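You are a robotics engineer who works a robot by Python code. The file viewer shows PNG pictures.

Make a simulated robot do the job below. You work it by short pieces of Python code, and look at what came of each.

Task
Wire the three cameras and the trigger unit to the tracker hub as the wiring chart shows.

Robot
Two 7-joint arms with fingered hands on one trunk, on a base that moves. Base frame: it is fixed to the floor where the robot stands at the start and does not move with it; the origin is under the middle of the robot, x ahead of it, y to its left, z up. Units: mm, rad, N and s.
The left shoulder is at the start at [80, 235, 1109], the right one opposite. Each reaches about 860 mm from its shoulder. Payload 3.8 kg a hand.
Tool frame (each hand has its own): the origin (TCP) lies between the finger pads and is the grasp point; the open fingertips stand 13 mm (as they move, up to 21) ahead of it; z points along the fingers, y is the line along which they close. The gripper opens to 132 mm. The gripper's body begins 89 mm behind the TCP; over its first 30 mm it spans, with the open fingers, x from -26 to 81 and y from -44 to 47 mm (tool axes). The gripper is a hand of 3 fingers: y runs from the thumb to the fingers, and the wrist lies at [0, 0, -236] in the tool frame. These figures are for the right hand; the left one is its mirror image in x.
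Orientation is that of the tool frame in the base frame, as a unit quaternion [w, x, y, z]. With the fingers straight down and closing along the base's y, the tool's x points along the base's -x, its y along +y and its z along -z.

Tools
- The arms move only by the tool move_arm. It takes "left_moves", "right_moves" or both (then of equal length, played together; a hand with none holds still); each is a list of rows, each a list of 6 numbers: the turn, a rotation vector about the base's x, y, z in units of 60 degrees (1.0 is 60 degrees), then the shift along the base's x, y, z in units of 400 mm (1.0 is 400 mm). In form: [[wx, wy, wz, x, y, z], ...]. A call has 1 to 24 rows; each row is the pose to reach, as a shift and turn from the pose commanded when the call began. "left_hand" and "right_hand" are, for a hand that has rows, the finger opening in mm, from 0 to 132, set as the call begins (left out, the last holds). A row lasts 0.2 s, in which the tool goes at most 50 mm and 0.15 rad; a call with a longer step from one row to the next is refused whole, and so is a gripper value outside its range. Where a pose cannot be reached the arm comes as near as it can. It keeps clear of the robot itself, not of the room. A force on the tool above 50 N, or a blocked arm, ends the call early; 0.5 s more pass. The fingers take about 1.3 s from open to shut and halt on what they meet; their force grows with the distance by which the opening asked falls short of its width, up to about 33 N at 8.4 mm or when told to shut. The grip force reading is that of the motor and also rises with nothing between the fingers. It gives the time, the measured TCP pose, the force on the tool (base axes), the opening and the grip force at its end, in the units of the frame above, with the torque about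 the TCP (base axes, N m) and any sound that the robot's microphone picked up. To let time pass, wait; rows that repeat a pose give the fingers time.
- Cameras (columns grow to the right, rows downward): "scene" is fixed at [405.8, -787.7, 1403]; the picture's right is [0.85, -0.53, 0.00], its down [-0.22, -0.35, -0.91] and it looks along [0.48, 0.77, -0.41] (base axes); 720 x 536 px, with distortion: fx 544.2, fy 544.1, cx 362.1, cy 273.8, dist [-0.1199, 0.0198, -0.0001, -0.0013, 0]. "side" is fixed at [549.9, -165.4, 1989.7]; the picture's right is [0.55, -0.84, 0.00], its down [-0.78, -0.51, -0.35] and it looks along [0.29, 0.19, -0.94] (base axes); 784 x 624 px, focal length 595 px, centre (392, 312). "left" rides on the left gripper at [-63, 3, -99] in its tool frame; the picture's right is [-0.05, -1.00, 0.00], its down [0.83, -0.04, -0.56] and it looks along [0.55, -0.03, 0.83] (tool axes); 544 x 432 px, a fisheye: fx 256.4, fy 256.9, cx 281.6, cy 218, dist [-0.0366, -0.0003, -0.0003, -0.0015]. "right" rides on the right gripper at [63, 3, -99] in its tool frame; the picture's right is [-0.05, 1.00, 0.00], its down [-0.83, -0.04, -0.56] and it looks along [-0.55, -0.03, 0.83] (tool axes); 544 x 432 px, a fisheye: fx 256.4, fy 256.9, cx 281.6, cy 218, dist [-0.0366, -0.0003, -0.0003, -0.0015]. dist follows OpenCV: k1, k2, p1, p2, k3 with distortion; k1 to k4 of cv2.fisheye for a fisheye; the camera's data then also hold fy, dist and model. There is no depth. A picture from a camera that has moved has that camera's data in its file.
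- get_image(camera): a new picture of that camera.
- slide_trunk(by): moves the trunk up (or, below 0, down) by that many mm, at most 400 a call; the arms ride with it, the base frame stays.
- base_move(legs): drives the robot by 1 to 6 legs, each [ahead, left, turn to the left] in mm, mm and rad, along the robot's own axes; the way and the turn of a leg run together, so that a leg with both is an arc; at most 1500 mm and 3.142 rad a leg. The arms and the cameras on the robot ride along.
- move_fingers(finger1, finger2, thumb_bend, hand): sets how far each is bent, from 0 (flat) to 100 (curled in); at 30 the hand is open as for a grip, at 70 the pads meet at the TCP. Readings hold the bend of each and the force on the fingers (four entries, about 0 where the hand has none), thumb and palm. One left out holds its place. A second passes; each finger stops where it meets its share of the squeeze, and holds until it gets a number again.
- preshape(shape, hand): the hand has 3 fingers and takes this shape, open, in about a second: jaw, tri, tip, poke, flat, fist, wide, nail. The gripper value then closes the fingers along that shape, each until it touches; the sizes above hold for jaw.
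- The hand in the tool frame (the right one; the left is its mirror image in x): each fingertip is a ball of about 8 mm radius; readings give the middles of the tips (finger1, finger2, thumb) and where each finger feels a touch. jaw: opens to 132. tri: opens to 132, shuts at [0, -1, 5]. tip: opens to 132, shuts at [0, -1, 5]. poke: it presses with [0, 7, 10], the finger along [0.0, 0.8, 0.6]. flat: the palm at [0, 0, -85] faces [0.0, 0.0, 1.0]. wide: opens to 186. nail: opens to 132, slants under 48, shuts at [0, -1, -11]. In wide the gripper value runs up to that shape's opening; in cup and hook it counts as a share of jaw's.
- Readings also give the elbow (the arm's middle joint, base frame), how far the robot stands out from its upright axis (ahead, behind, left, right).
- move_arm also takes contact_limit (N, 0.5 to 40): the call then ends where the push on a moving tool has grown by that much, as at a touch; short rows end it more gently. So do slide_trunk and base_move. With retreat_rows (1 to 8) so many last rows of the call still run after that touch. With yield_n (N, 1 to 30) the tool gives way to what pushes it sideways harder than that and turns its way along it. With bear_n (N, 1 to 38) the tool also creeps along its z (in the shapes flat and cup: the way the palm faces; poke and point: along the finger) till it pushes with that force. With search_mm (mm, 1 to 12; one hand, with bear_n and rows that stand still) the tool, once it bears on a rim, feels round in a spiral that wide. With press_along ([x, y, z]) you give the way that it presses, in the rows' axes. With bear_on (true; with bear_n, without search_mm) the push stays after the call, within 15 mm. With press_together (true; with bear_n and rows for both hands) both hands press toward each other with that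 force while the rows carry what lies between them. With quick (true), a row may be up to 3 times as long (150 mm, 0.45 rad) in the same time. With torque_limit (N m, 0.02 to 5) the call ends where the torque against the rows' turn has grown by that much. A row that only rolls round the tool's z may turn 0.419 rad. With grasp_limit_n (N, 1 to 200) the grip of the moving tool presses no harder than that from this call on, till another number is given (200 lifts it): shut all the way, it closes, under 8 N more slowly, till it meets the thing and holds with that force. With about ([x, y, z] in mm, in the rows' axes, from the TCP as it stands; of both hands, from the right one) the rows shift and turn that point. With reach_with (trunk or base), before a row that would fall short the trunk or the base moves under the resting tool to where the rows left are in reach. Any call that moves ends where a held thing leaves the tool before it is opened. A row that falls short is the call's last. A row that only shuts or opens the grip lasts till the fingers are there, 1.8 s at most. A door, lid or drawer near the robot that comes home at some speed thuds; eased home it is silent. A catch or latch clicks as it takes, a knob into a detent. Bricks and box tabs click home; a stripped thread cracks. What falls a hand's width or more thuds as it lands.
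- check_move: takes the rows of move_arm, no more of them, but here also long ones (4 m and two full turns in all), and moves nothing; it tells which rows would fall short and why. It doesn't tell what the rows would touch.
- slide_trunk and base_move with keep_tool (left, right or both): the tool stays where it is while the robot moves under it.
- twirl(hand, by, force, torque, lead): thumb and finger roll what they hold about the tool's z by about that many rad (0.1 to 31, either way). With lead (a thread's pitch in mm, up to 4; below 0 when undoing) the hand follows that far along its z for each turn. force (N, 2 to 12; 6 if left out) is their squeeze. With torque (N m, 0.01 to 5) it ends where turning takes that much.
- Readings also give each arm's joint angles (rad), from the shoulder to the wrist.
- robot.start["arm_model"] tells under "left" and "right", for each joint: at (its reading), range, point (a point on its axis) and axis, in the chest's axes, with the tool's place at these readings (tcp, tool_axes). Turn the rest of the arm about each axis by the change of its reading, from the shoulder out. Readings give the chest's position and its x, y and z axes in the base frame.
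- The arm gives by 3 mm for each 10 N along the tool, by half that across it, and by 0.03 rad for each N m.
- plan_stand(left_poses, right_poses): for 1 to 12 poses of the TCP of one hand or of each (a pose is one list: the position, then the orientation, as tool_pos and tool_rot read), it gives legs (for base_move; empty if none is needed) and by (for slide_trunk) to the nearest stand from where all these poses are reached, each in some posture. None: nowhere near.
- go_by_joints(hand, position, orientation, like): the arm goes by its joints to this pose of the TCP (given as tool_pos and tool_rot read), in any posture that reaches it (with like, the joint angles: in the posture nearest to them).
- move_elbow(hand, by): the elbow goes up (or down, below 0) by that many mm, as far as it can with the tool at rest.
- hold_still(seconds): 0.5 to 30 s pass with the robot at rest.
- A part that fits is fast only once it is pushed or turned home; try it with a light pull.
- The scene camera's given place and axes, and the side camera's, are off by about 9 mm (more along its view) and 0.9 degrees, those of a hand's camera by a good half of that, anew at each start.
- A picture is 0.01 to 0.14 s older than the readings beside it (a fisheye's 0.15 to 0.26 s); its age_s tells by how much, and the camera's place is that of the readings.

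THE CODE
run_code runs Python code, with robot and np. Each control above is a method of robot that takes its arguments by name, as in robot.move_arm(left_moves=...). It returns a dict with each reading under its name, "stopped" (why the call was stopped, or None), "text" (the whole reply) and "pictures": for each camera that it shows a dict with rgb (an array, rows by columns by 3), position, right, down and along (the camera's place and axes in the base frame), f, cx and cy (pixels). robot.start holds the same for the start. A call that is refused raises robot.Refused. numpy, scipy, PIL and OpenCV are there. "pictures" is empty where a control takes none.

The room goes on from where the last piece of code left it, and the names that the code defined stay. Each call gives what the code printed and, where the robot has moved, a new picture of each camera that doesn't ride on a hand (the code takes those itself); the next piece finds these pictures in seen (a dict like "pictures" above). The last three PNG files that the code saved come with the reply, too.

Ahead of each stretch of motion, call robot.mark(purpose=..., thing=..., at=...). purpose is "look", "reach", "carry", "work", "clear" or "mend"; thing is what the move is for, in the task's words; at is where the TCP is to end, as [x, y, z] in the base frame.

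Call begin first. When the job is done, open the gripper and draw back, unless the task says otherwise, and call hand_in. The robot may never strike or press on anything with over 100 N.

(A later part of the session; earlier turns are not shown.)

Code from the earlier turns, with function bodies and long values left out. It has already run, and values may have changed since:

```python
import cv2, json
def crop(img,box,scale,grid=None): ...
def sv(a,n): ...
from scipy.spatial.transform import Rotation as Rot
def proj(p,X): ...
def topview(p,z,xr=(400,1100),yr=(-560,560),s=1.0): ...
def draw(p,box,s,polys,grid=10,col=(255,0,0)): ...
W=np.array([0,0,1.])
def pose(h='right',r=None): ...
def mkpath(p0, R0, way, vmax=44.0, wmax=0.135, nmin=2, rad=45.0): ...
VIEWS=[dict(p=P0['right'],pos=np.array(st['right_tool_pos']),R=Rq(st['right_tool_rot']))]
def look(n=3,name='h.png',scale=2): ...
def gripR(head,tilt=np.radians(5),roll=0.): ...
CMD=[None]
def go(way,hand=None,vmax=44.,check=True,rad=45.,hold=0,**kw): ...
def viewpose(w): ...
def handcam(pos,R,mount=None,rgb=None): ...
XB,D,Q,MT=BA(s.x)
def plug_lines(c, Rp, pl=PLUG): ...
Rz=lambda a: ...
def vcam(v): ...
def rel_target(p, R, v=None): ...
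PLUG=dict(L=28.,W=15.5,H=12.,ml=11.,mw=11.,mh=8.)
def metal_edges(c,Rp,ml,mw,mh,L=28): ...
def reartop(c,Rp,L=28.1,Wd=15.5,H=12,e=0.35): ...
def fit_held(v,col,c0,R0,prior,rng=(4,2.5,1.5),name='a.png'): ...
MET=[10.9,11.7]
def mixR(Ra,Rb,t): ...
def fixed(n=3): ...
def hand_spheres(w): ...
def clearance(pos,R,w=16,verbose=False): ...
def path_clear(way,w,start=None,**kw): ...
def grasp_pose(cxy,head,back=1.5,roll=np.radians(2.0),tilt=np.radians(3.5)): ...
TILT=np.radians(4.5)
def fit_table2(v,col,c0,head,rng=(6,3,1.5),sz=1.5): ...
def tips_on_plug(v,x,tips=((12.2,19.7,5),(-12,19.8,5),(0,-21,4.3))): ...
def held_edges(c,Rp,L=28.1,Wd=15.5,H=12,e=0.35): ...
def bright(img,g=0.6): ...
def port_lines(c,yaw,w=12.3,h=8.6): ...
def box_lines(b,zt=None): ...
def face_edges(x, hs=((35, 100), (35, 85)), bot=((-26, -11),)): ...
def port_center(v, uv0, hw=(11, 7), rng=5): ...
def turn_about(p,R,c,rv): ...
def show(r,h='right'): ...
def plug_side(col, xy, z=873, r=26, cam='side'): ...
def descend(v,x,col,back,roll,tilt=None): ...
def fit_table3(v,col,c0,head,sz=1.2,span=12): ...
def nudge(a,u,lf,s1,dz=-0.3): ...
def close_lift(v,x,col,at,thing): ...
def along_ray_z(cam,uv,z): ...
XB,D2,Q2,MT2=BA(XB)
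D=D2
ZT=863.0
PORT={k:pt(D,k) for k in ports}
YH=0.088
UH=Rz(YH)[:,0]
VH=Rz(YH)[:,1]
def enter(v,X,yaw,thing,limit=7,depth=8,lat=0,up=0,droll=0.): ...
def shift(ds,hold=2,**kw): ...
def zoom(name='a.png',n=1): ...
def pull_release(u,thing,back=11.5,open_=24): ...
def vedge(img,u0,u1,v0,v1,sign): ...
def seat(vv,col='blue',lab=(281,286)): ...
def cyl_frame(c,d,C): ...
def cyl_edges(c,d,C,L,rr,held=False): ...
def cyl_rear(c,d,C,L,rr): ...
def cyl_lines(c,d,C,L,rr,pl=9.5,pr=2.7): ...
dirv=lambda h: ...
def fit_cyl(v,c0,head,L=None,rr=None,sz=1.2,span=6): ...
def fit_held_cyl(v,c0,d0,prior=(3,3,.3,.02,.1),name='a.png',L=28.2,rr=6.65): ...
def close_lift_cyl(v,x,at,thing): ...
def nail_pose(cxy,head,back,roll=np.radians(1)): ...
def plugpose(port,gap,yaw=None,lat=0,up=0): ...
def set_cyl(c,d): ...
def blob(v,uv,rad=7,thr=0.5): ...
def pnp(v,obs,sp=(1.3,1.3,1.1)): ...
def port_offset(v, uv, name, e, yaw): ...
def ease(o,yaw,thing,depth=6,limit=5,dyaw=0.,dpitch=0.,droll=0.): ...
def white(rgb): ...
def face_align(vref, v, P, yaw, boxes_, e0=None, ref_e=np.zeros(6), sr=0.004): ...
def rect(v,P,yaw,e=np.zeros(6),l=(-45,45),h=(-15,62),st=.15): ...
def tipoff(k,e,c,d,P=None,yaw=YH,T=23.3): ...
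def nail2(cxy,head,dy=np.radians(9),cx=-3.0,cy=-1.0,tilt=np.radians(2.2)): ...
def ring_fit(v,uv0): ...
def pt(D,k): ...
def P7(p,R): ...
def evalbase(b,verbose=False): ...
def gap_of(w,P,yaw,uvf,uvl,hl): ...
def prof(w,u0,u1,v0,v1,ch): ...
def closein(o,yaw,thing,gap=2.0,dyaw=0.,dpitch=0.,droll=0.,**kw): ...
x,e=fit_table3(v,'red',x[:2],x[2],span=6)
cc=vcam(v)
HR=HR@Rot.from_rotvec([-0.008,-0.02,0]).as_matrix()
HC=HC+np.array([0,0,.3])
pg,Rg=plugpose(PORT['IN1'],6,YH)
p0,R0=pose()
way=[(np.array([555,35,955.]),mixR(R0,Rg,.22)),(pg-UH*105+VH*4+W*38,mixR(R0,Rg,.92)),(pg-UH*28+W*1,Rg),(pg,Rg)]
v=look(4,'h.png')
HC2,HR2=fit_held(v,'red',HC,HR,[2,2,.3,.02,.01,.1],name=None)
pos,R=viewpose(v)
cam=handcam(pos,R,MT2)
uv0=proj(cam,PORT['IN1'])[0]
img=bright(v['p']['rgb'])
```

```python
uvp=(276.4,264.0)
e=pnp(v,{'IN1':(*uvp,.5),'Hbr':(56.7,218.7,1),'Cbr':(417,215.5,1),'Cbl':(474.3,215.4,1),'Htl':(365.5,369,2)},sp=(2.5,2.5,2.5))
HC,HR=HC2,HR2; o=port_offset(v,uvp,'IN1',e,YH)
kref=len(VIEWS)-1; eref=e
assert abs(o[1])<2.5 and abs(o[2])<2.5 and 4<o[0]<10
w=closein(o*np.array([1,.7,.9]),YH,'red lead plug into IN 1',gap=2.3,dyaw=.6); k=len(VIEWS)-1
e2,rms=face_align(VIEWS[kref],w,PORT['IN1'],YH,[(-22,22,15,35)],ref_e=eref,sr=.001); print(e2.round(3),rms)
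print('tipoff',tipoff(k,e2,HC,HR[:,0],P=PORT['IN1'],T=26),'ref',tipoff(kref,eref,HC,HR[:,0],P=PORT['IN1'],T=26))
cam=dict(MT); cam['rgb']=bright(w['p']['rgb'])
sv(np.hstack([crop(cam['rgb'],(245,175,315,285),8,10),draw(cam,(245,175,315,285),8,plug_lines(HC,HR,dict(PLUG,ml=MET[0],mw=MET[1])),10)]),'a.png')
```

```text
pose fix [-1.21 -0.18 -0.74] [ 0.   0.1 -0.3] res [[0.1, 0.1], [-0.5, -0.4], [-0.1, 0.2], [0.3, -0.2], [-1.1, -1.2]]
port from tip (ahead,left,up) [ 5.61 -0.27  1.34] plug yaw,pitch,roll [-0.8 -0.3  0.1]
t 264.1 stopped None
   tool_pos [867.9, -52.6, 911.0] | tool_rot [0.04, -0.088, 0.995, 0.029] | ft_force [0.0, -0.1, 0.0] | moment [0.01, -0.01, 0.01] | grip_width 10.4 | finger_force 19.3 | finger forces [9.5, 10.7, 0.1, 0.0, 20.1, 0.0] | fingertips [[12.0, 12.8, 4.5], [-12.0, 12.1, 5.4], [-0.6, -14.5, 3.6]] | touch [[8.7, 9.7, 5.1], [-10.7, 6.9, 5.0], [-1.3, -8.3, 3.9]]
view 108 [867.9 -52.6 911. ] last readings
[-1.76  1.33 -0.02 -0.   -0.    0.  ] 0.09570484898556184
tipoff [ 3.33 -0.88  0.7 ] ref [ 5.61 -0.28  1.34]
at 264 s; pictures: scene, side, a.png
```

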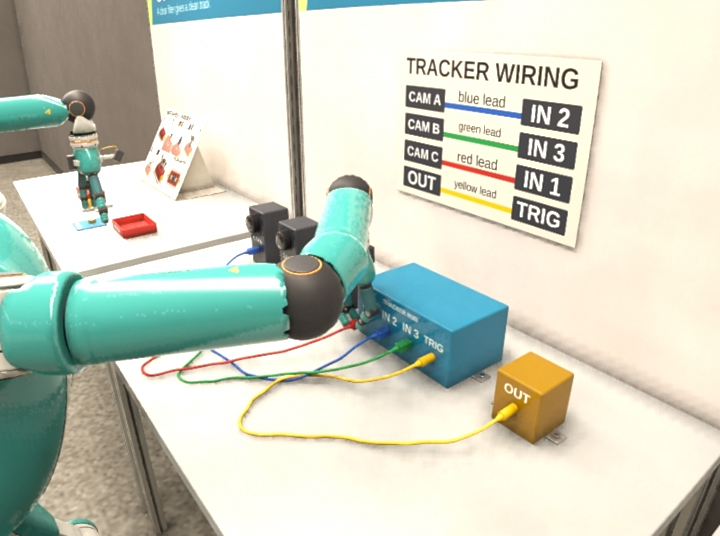

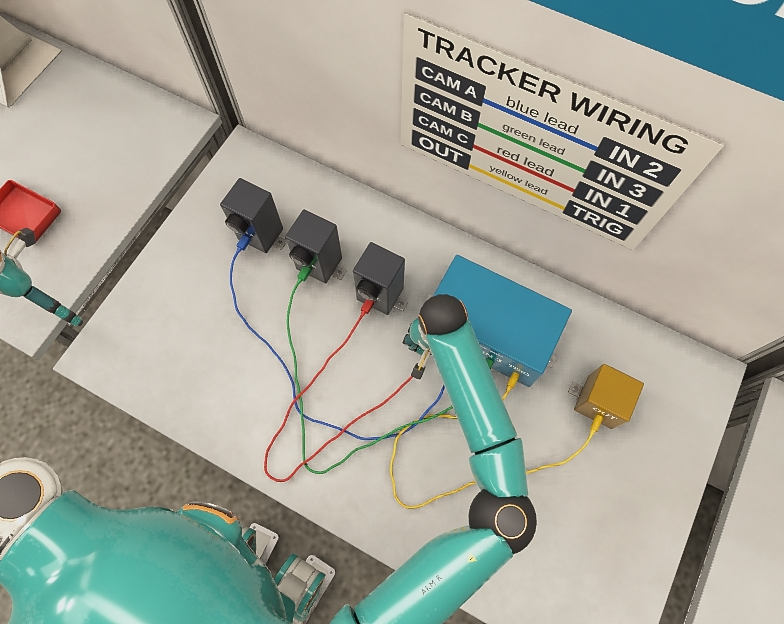

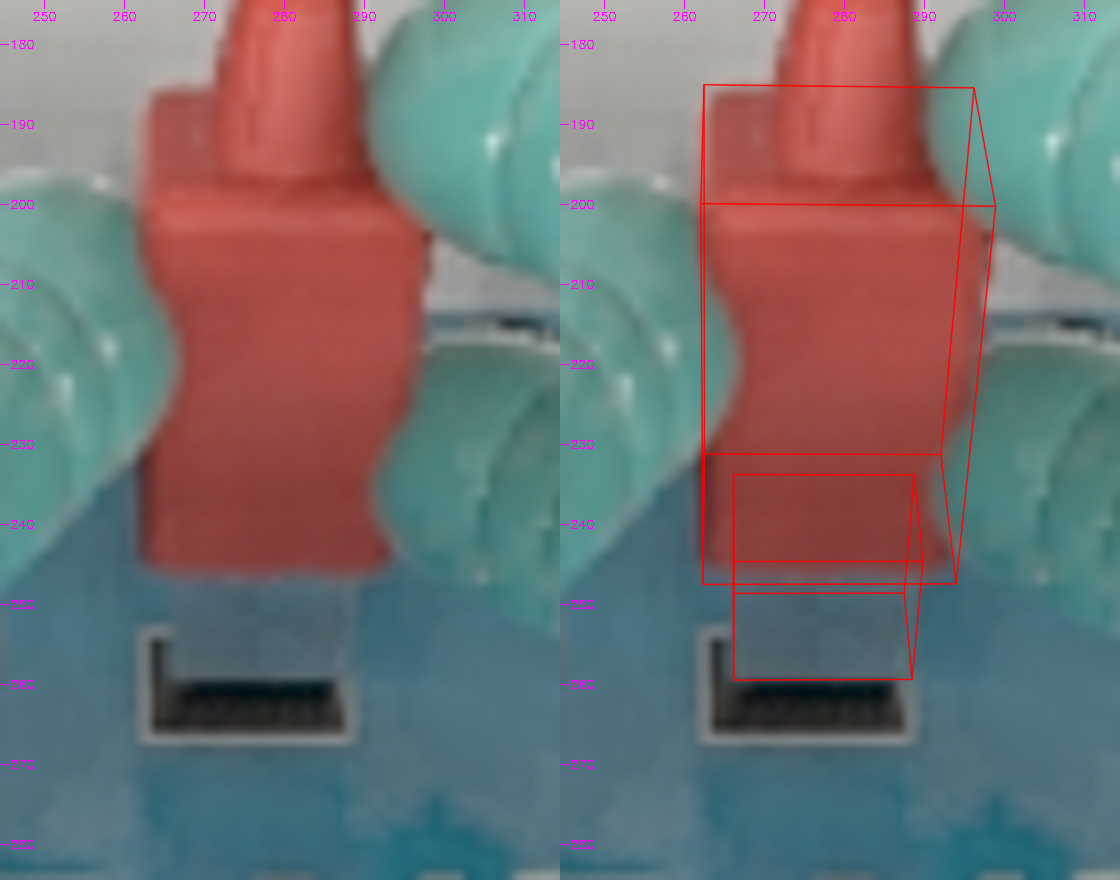

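```python
r,w=ease(np.array([3.3,-0.55,0.35]),YH,'red lead plug into IN 1',depth=10,limit=9)
w=look(3,'h.png'); k=len(VIEWS)-1
e2,rms=face_align(VIEWS[kref],w,PORT['IN1'],YH,[(-22,22,15,35)],ref_e=eref,sr=.002); print(e2.round(3),rms)
print('tipoff',tipoff(k,e2,HC,HR[:,0],P=PORT['IN1'],T=26))
cam=dict(MT); cam['rgb']=bright(w['p']['rgb'])
sv(np.hstack([crop(cam['rgb'],(245,175,315,285),8,10),draw(cam,(245,175,315,285),8,plug_lines(HC,HR,dict(PLUG,ml=MET[0],mw=MET[1])),10)]),'a.png')
```

```text
t 266.3 stopped None
   tool_pos [876.7, -51.6, 912.4] | tool_rot [0.039, -0.088, 0.995, 0.029] | ft_force [-8.2, -0.6, 0.5] | moment [0.01, 0.02, -0.01] | grip_width 10.4 | finger_force 27.8 | finger forces [14.8, 13.6, 0.0, 0.0, 27.5, 0.0] | fingertips [[12.0, 12.8, 4.5], [-12.0, 12.1, 5.4], [-0.6, -14.5, 3.6]] | touch [[8.1, 9.3, 4.9], [-10.6, 7.7, 4.4], [-1.3, -7.8, 3.9]]
view 109 [876.7 -51.6 912.4] last readings
advanced (readings) [8.9 0.2 1.4]
view 110 [876.7 -51.6 912.4] last readings
[-1.17  1.25 -0.76 -0.    0.    0.  ] 0.28147802612772677
tipoff [-6.42 -0.61 -0.46]
at 266 s; pictures: scene, side, h.png, a.png
```

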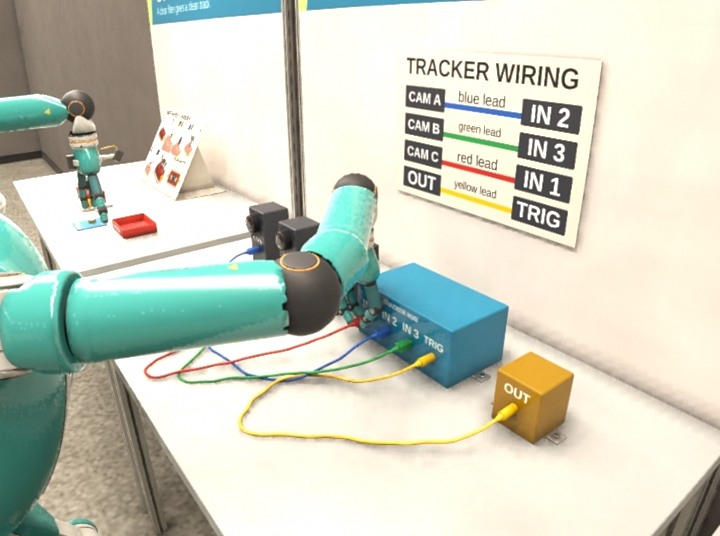

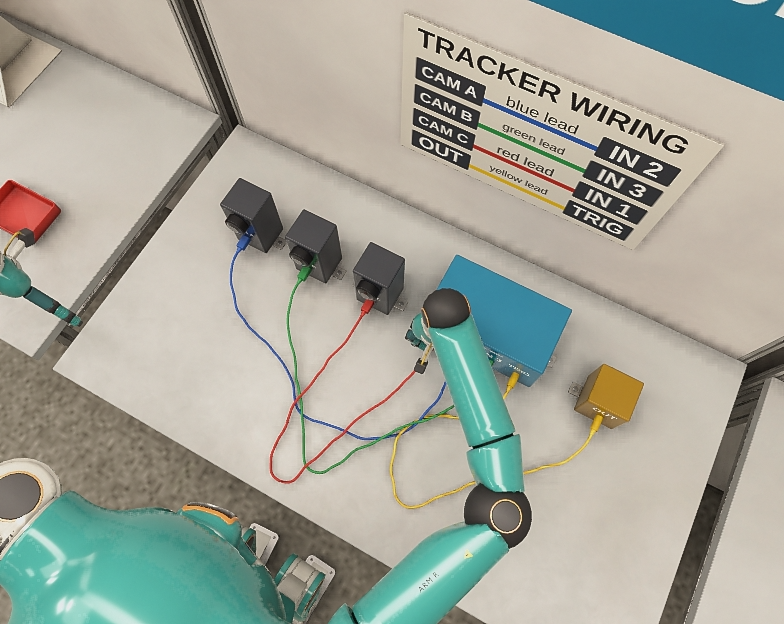

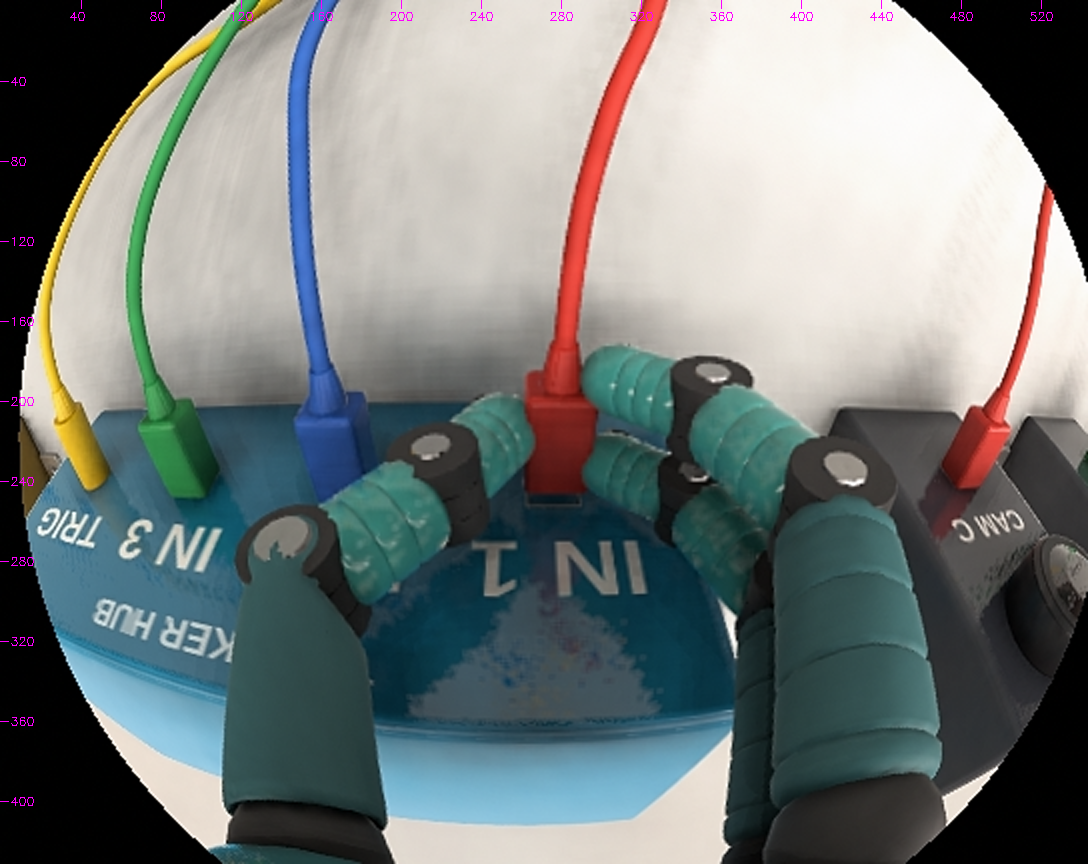

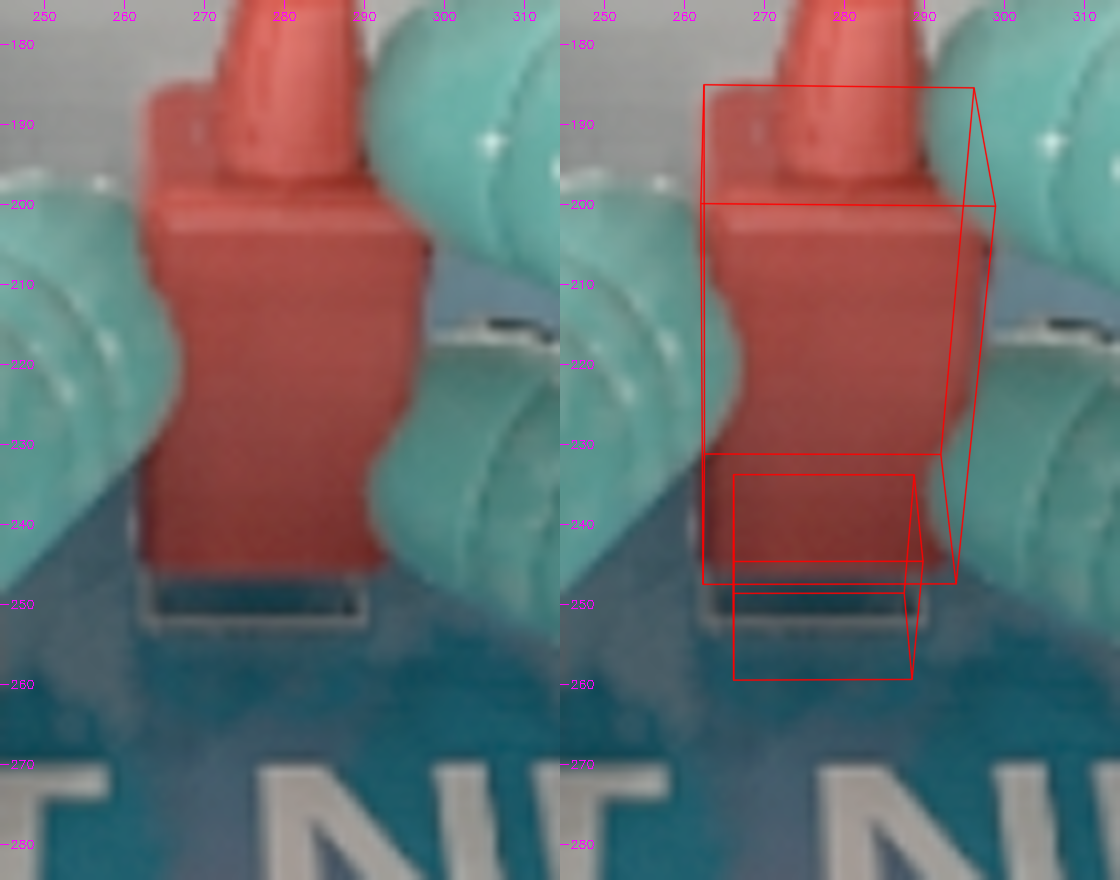

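```python
r=shift([UH*d for d in np.arange(1.5,15.1,1.5)],hold=2,contact_limit=15)
w=look(3,'h.png'); k=len(VIEWS)-1
e2,rms=face_align(VIEWS[kref],w,PORT['IN1'],YH,[(-20,20,15,35)],ref_e=eref,sr=.002); print(e2.round(3),rms)
print('tipoff',tipoff(k,e2,HC,HR[:,0],P=PORT['IN1'],T=26))
sv(np.hstack([crop(bright(VIEWS[k_]['p']['rgb']),(255,175,315,285),6,10) for k_ in (38,78,k)]),'a.png')
```

```text
t 268.7 stopped stopped in row 10 (right hand): the force on the tool changed by as much as was asked; the commanded pose now lies on the row's line, as far along as the tool got
   tool_pos [882.6, -51.1, 913.0] | tool_rot [0.035, -0.088, 0.995, 0.028] | ft_force [-7.3, -2.1, 0.3] | moment [0.02, 0.03, 0.02] | grip_width 10.4 | finger_force 28.2 | finger forces [14.4, 14.5, 0.0, 0.1, 28.3, 0.0] | fingertips [[12.0, 12.8, 4.5], [-12.0, 12.1, 5.4], [-0.5, -13.4, 3.4]] | touch [[9.3, 8.7, 5.6], [-11.3, 6.6, 5.3], [-0.9, -8.4, 3.9]]
   heard: snap | stopped in row 10 (right hand): the force on the tool changed by as much as was asked; the commanded pose now lies on the row's line, as far along as the tool got
view 111 [882.6 -51.1 913. ] last readings
[-1.36  0.63 -0.99 -0.    0.    0.  ] 0.43032208788122206
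tipoff [-12.11  -0.35  -0.28]
at 269 s; pictures: scene, side, h.png, a.png
```

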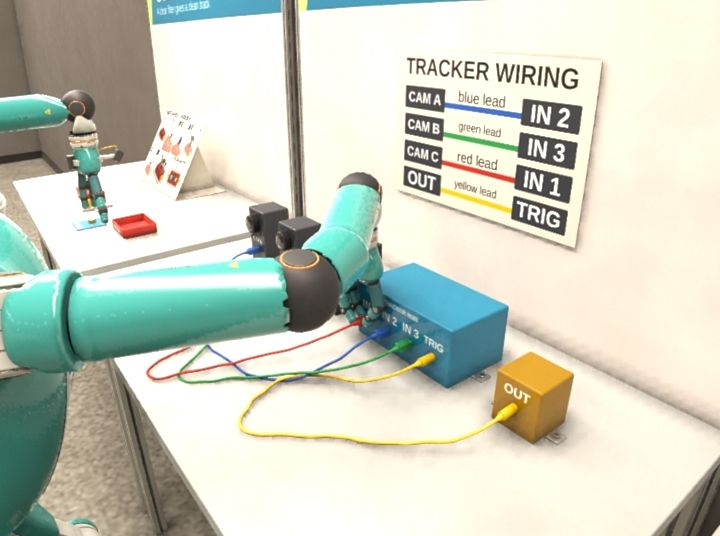

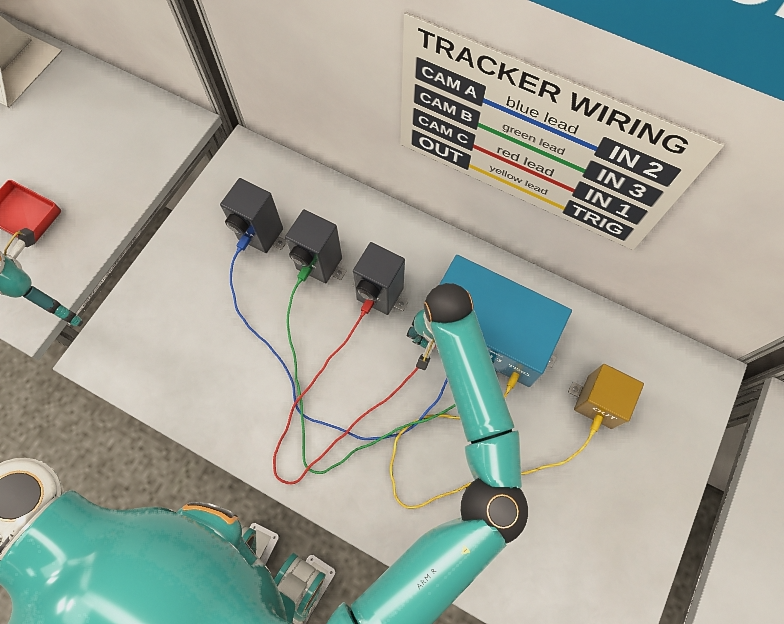

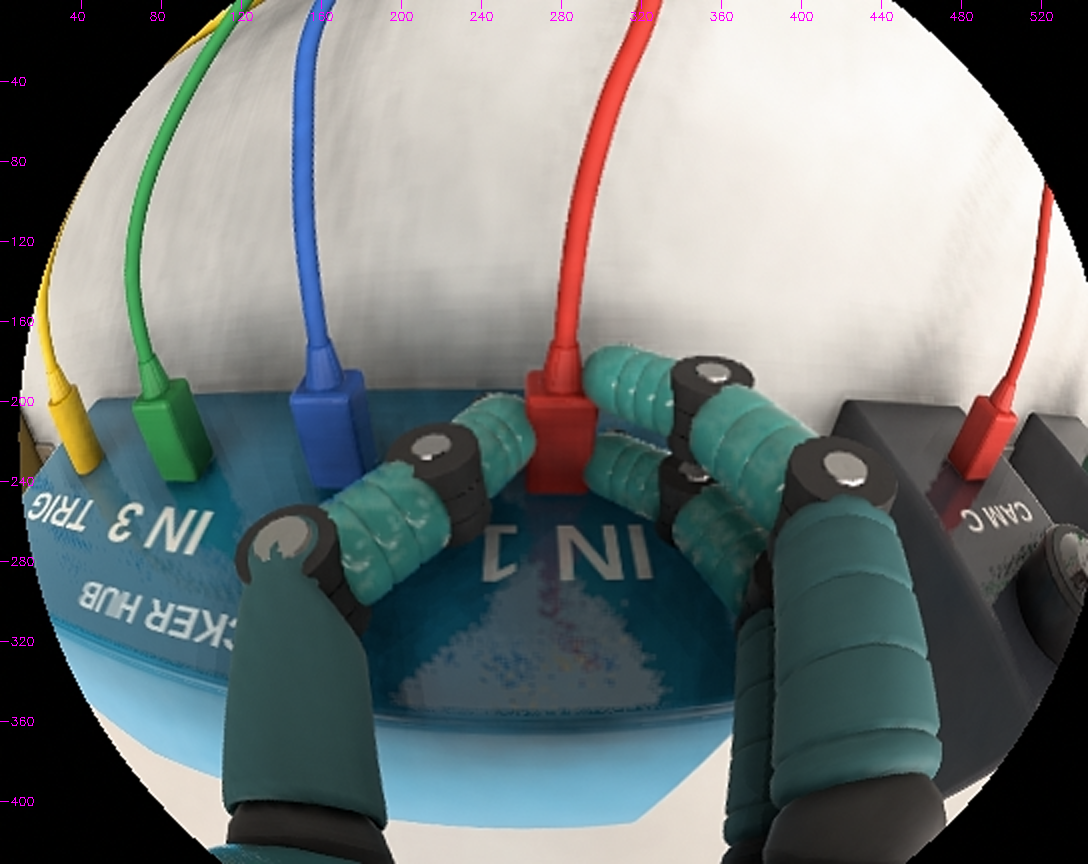

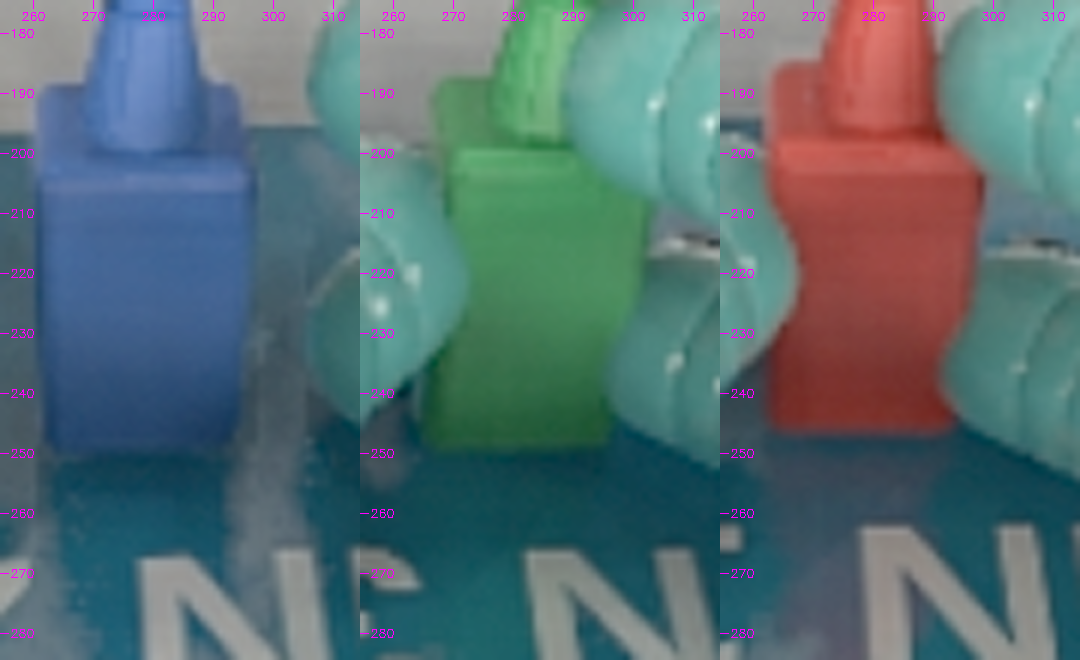

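```python
p0,R0=pose()
robot.mark(purpose='clear',thing='red lead plug in IN 1',at=(p0-UH*45+W*40).round(1).tolist())
r=shift([-UH*2.3-VH*.4],hold=0)
r=robot.move_arm(right_moves=[[0]*6]*2,right_hand=24); show(r); CMD[0]=None
w=look(6,'h.png'); k=len(VIEWS)-1
e2,rms=face_align(VIEWS[kref],w,PORT['IN1'],YH,[(-20,20,15,35)],ref_e=eref,sr=.002); print(e2.round(3),rms)
def toprect(w,e,P,yaw,h,l=(-180,20),a=(-45,5),st=.17):
    pos,R=viewpose(w); c=handcam(pos+e[:3],Rot.from_rotvec(e[3:]).as_matrix()@R,MT2); Rb=Rz(yaw)
    L,A_=np.meshgrid(np.arange(l[1],l[0],-st),np.arange(a[1],a[0],-st)); uv=proj(c,P+L.reshape(-1,1)*Rb[:,1]+A_.reshape(-1,1)*Rb[:,0]+W*h)
    im=cv2.remap(bright(w['p']['rgb']),uv[:,0].reshape(L.shape).astype(np.float32),uv[:,1].reshape(L.shape).astype(np.float32),cv2.INTER_CUBIC)
    for d in (0,-28): 
        y_=int((a[1]-d)/st)
        for x_ in range(0,im.shape[1],14): cv2.line(im,(x_,y_),(x_+2,y_),(255,255,255),1)
    return im
sv(np.vstack([toprect(w,e2,PORT['IN1'],YH,6),toprect(VIEWS[kref],eref,PORT['IN1'],YH,6)]),'a.png')
```

```text
t 269.2 stopped None
   tool_pos [882.3, -51.2, 912.8] | tool_rot [0.042, -0.089, 0.995, 0.029] | ft_force [-3.0, -0.8, 0.9] | moment [-0.01, 0.04, 0.02] | grip_width 10.4 | finger_force 28.8 | finger forces [13.4, 14.6, 0.0, 0.0, 27.6, 0.0] | fingertips [[12.0, 12.8, 4.5], [-12.0, 12.1, 5.4], [0.7, -13.3, 2.5]] | touch [[8.2, 8.0, 4.8], [-10.7, 7.2, 5.2], [-1.6, -7.7, 4.3]]
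t 270.5 stopped None
   tool_pos [882.8, -51.3, 911.3] | tool_rot [0.042, -0.088, 0.995, 0.029] | ft_force [0.2, 0.2, -0.6] | moment [0.0, -0.01, 0.01] | grip_width 23.3 | finger_force 0.0 | finger forces [0.0, 0.0, 0.1, 0.0, 0.0, 0.0] | fingertips [[11.9, 19.9, 6.0], [-11.9, 20.3, 6.5], [0.3, -20.6, 5.0]] | touch None
view 112 [882.8 -51.3 911.3] last readings
[-1.34  0.71  0.03  0.    0.   -0.  ] 0.4976603669692655
at 271 s; pictures: scene, side, h.png, a.png
```

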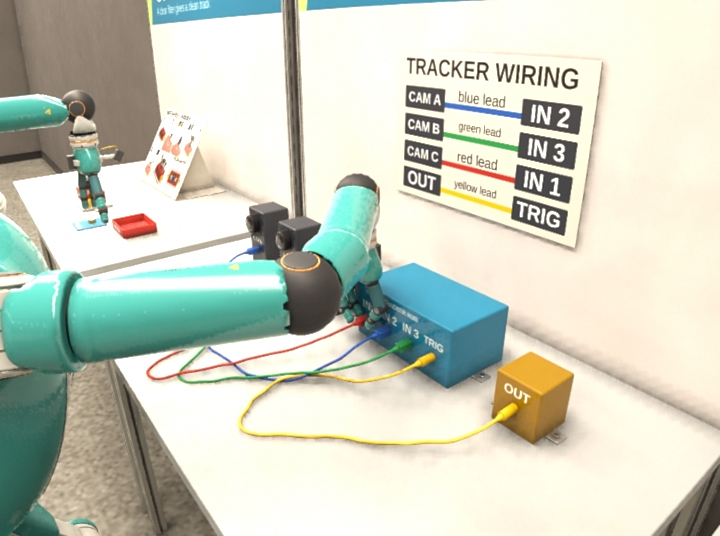

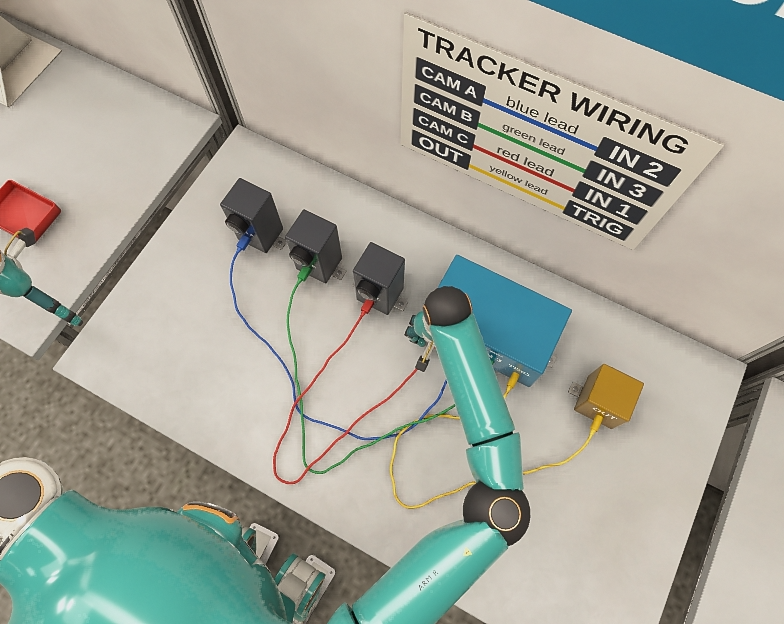

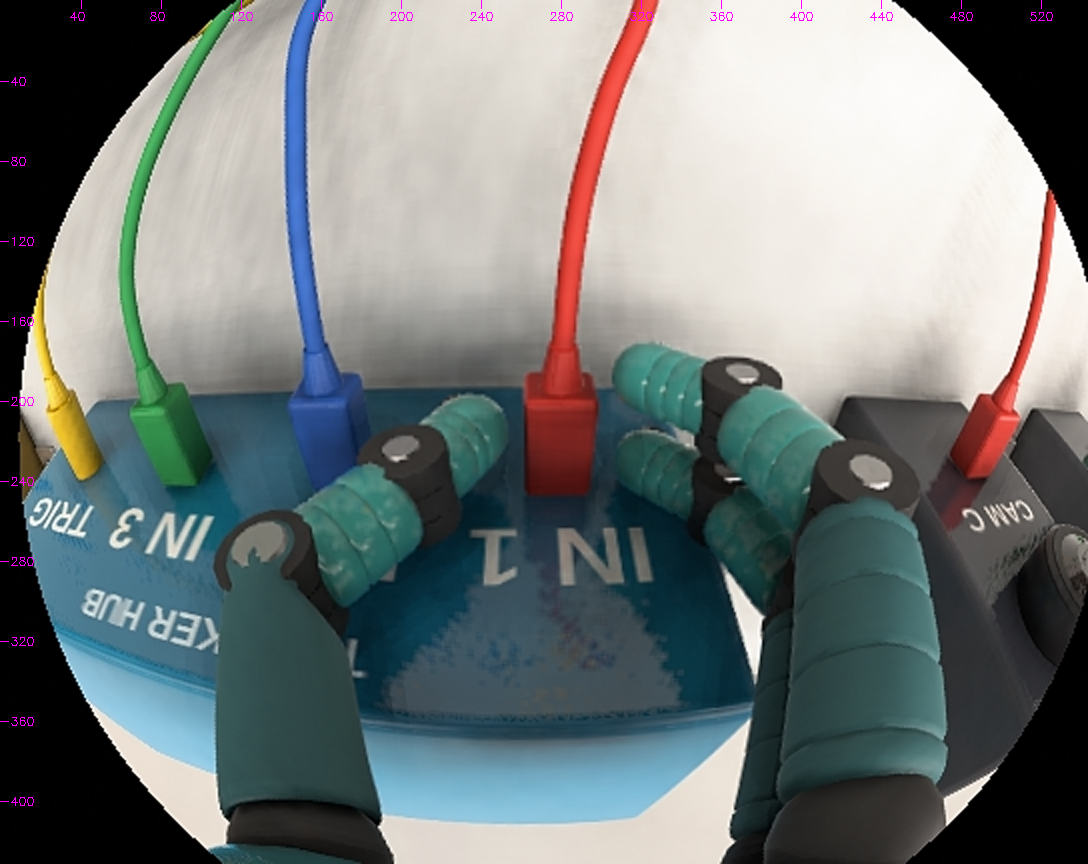

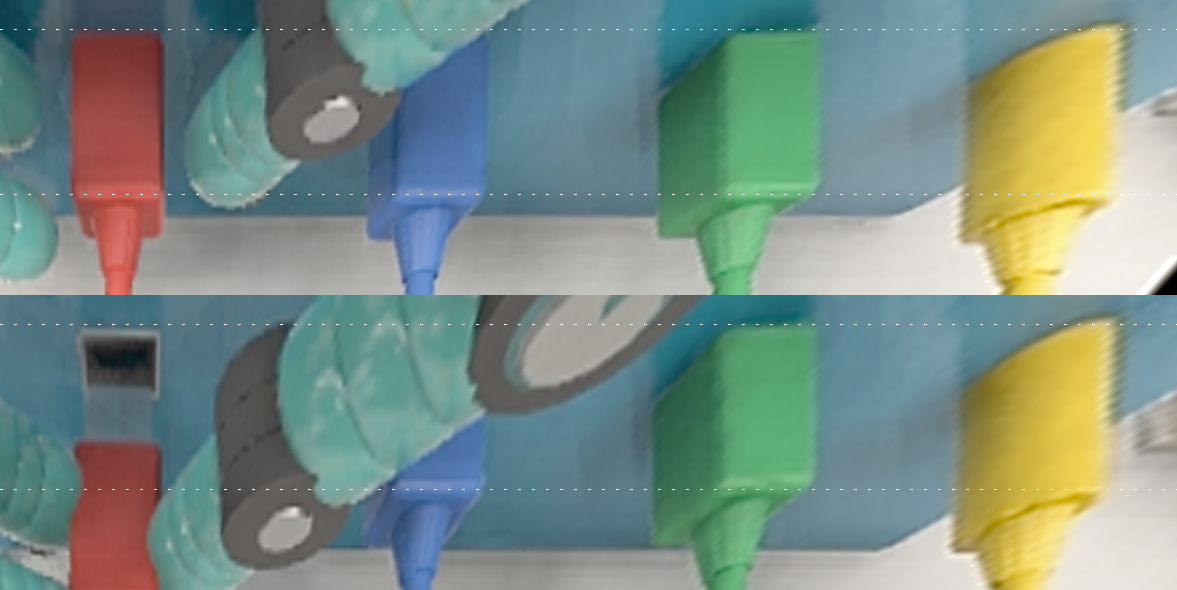

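```python
p0,R0=pose()
pe_=p0-UH*95+W*70
robot.mark(purpose='clear',thing='red lead plug in IN 1',at=pe_.round(1).tolist())
r=go([(p0-UH*14+W*24,R0),(p0-UH*50+W*50,R0)],vmax=30,rad=15,hold=2)
w=look(8,'h.png'); k=len(VIEWS)-1
e3,rms=face_align(VIEWS[kref],w,PORT['IN1'],YH,[(-22,22,15,35),(-130,-95,15,35)],ref_e=eref,sr=.004); print(e3.round(3),rms)
e111,_=face_align(VIEWS[kref],VIEWS[111],PORT['IN1'],YH,[(-20,20,15,35)],ref_e=eref,sr=.002)
sv(np.vstack([toprect(w,e3,PORT['IN1'],YH,6),toprect(VIEWS[111],e111,PORT['IN1'],YH,6)]),'a.png')
```

```text
t 271.8 stopped None
   tool_pos [833.1, -55.7, 963.8] | tool_rot [0.042, -0.088, 0.995, 0.029] | ft_force [0.1, 0.4, 1.1] | moment [0.0, -0.01, -0.01] | grip_width 23.3 | finger_force 0.0 | finger forces [0.0, 0.1, 0.0, 0.0, 0.0, 0.0] | fingertips [[11.9, 19.9, 6.0], [-11.9, 20.3, 6.5], [0.3, -20.6, 5.0]] | touch None
view 113 [833.1 -55.7 963.8] last readings
[-1.5   0.98 -1.83 -0.   -0.   -0.  ] 0.8246212656882705
at 272 s; pictures: scene, side, h.png, a.png
```

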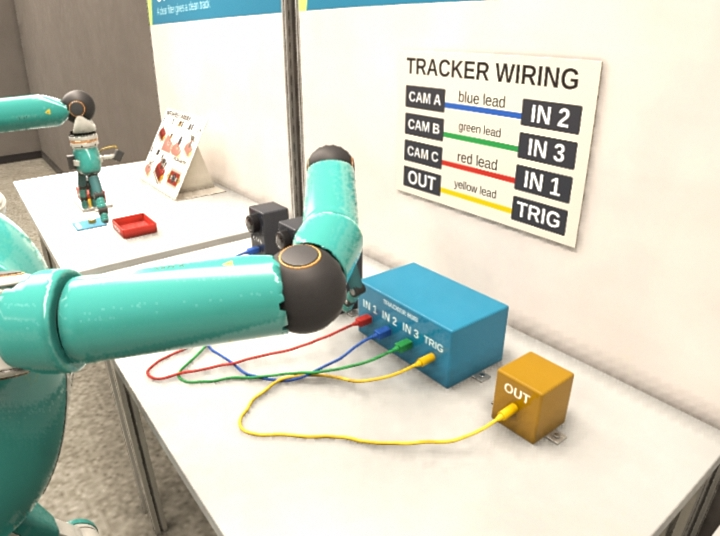

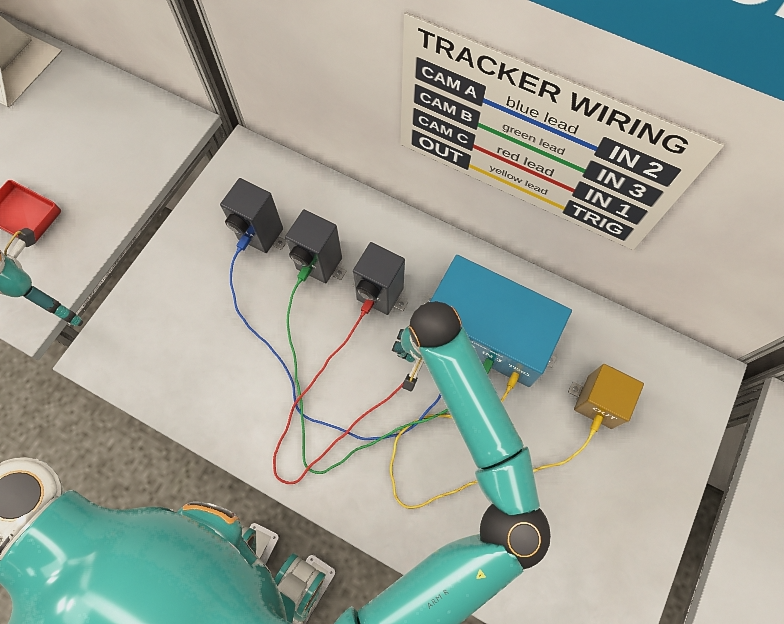

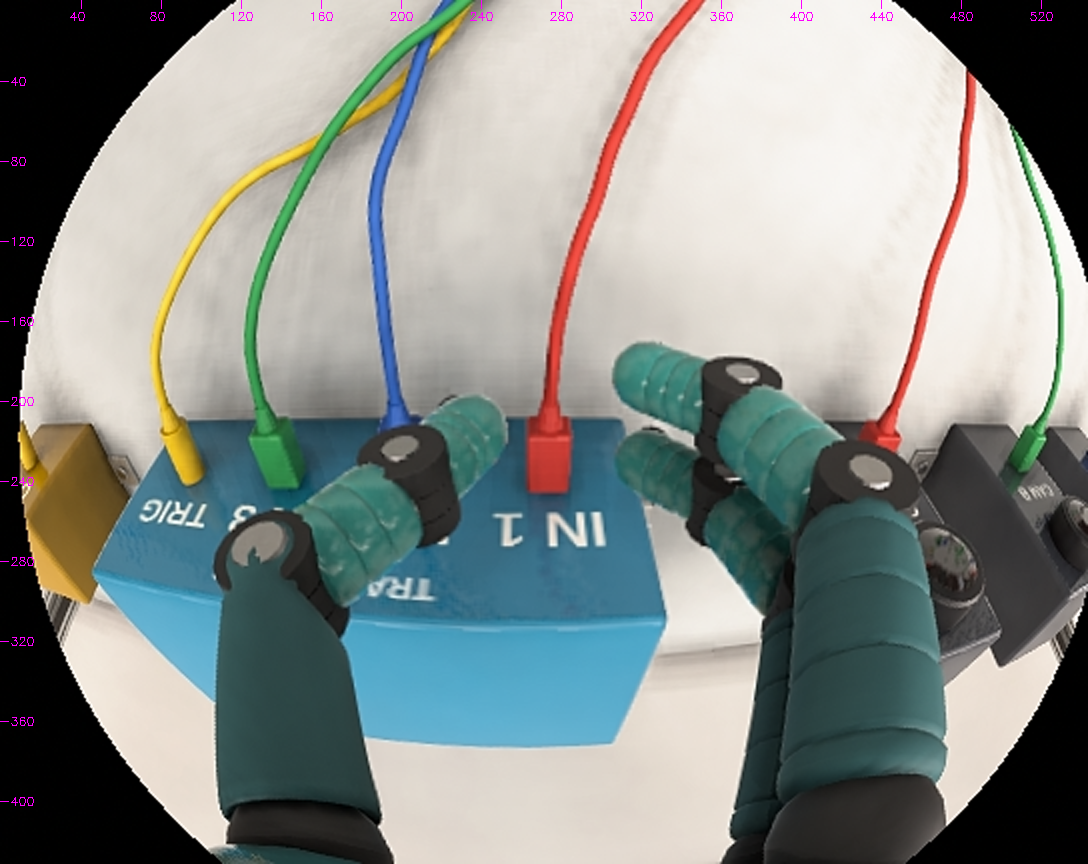

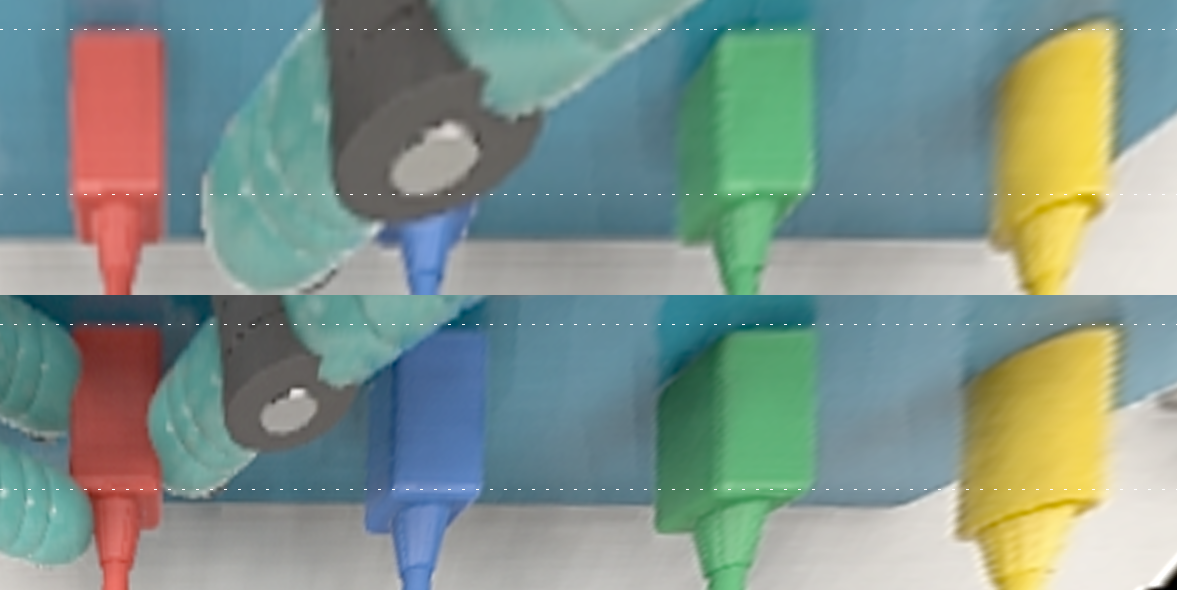

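```python
p0,R0=pose(); pe_=np.array([620,-250,1040.]); Re=gripR(0.1,tilt=np.radians(2))
robot.mark(purpose='clear',thing='red lead plug in IN 1',at=pe_.tolist())
r=go([(np.array([740,-110,1020.]),mixR(R0,Re,.5)),(pe_,Re)],hand=132,hold=2,grasp_limit_n=200)
w=look(4,'h.png'); fixed(5)
sv(topview(Q['side'],906,xr=(780,1000),yr=(-450,480),s=1.5),'a.png')
sv(crop(Q['scene']['rgb'],(220,180,600,460),3,None),'b.png')
```

```text
t 274.1 stopped None
   tool_pos [619.0, -250.3, 1040.1] | tool_rot [0.015, -0.051, 0.999, 0.002] | ft_force [-0.2, 0.5, 0.5] | moment [0.02, 0.0, 0.03] | grip_width 130.5 | finger_force 0.1 | finger forces [0.1, 0.0, 0.0, 0.0, 0.0, 0.0] | fingertips [[11.1, 74.1, 5.4], [-11.2, 73.7, 6.0], [0.3, -75.9, 3.5]] | touch None
view 114 [ 619.  -250.3 1040.1] last readings
at 274 s; pictures: scene, side, h.png, a.png, b.png
```

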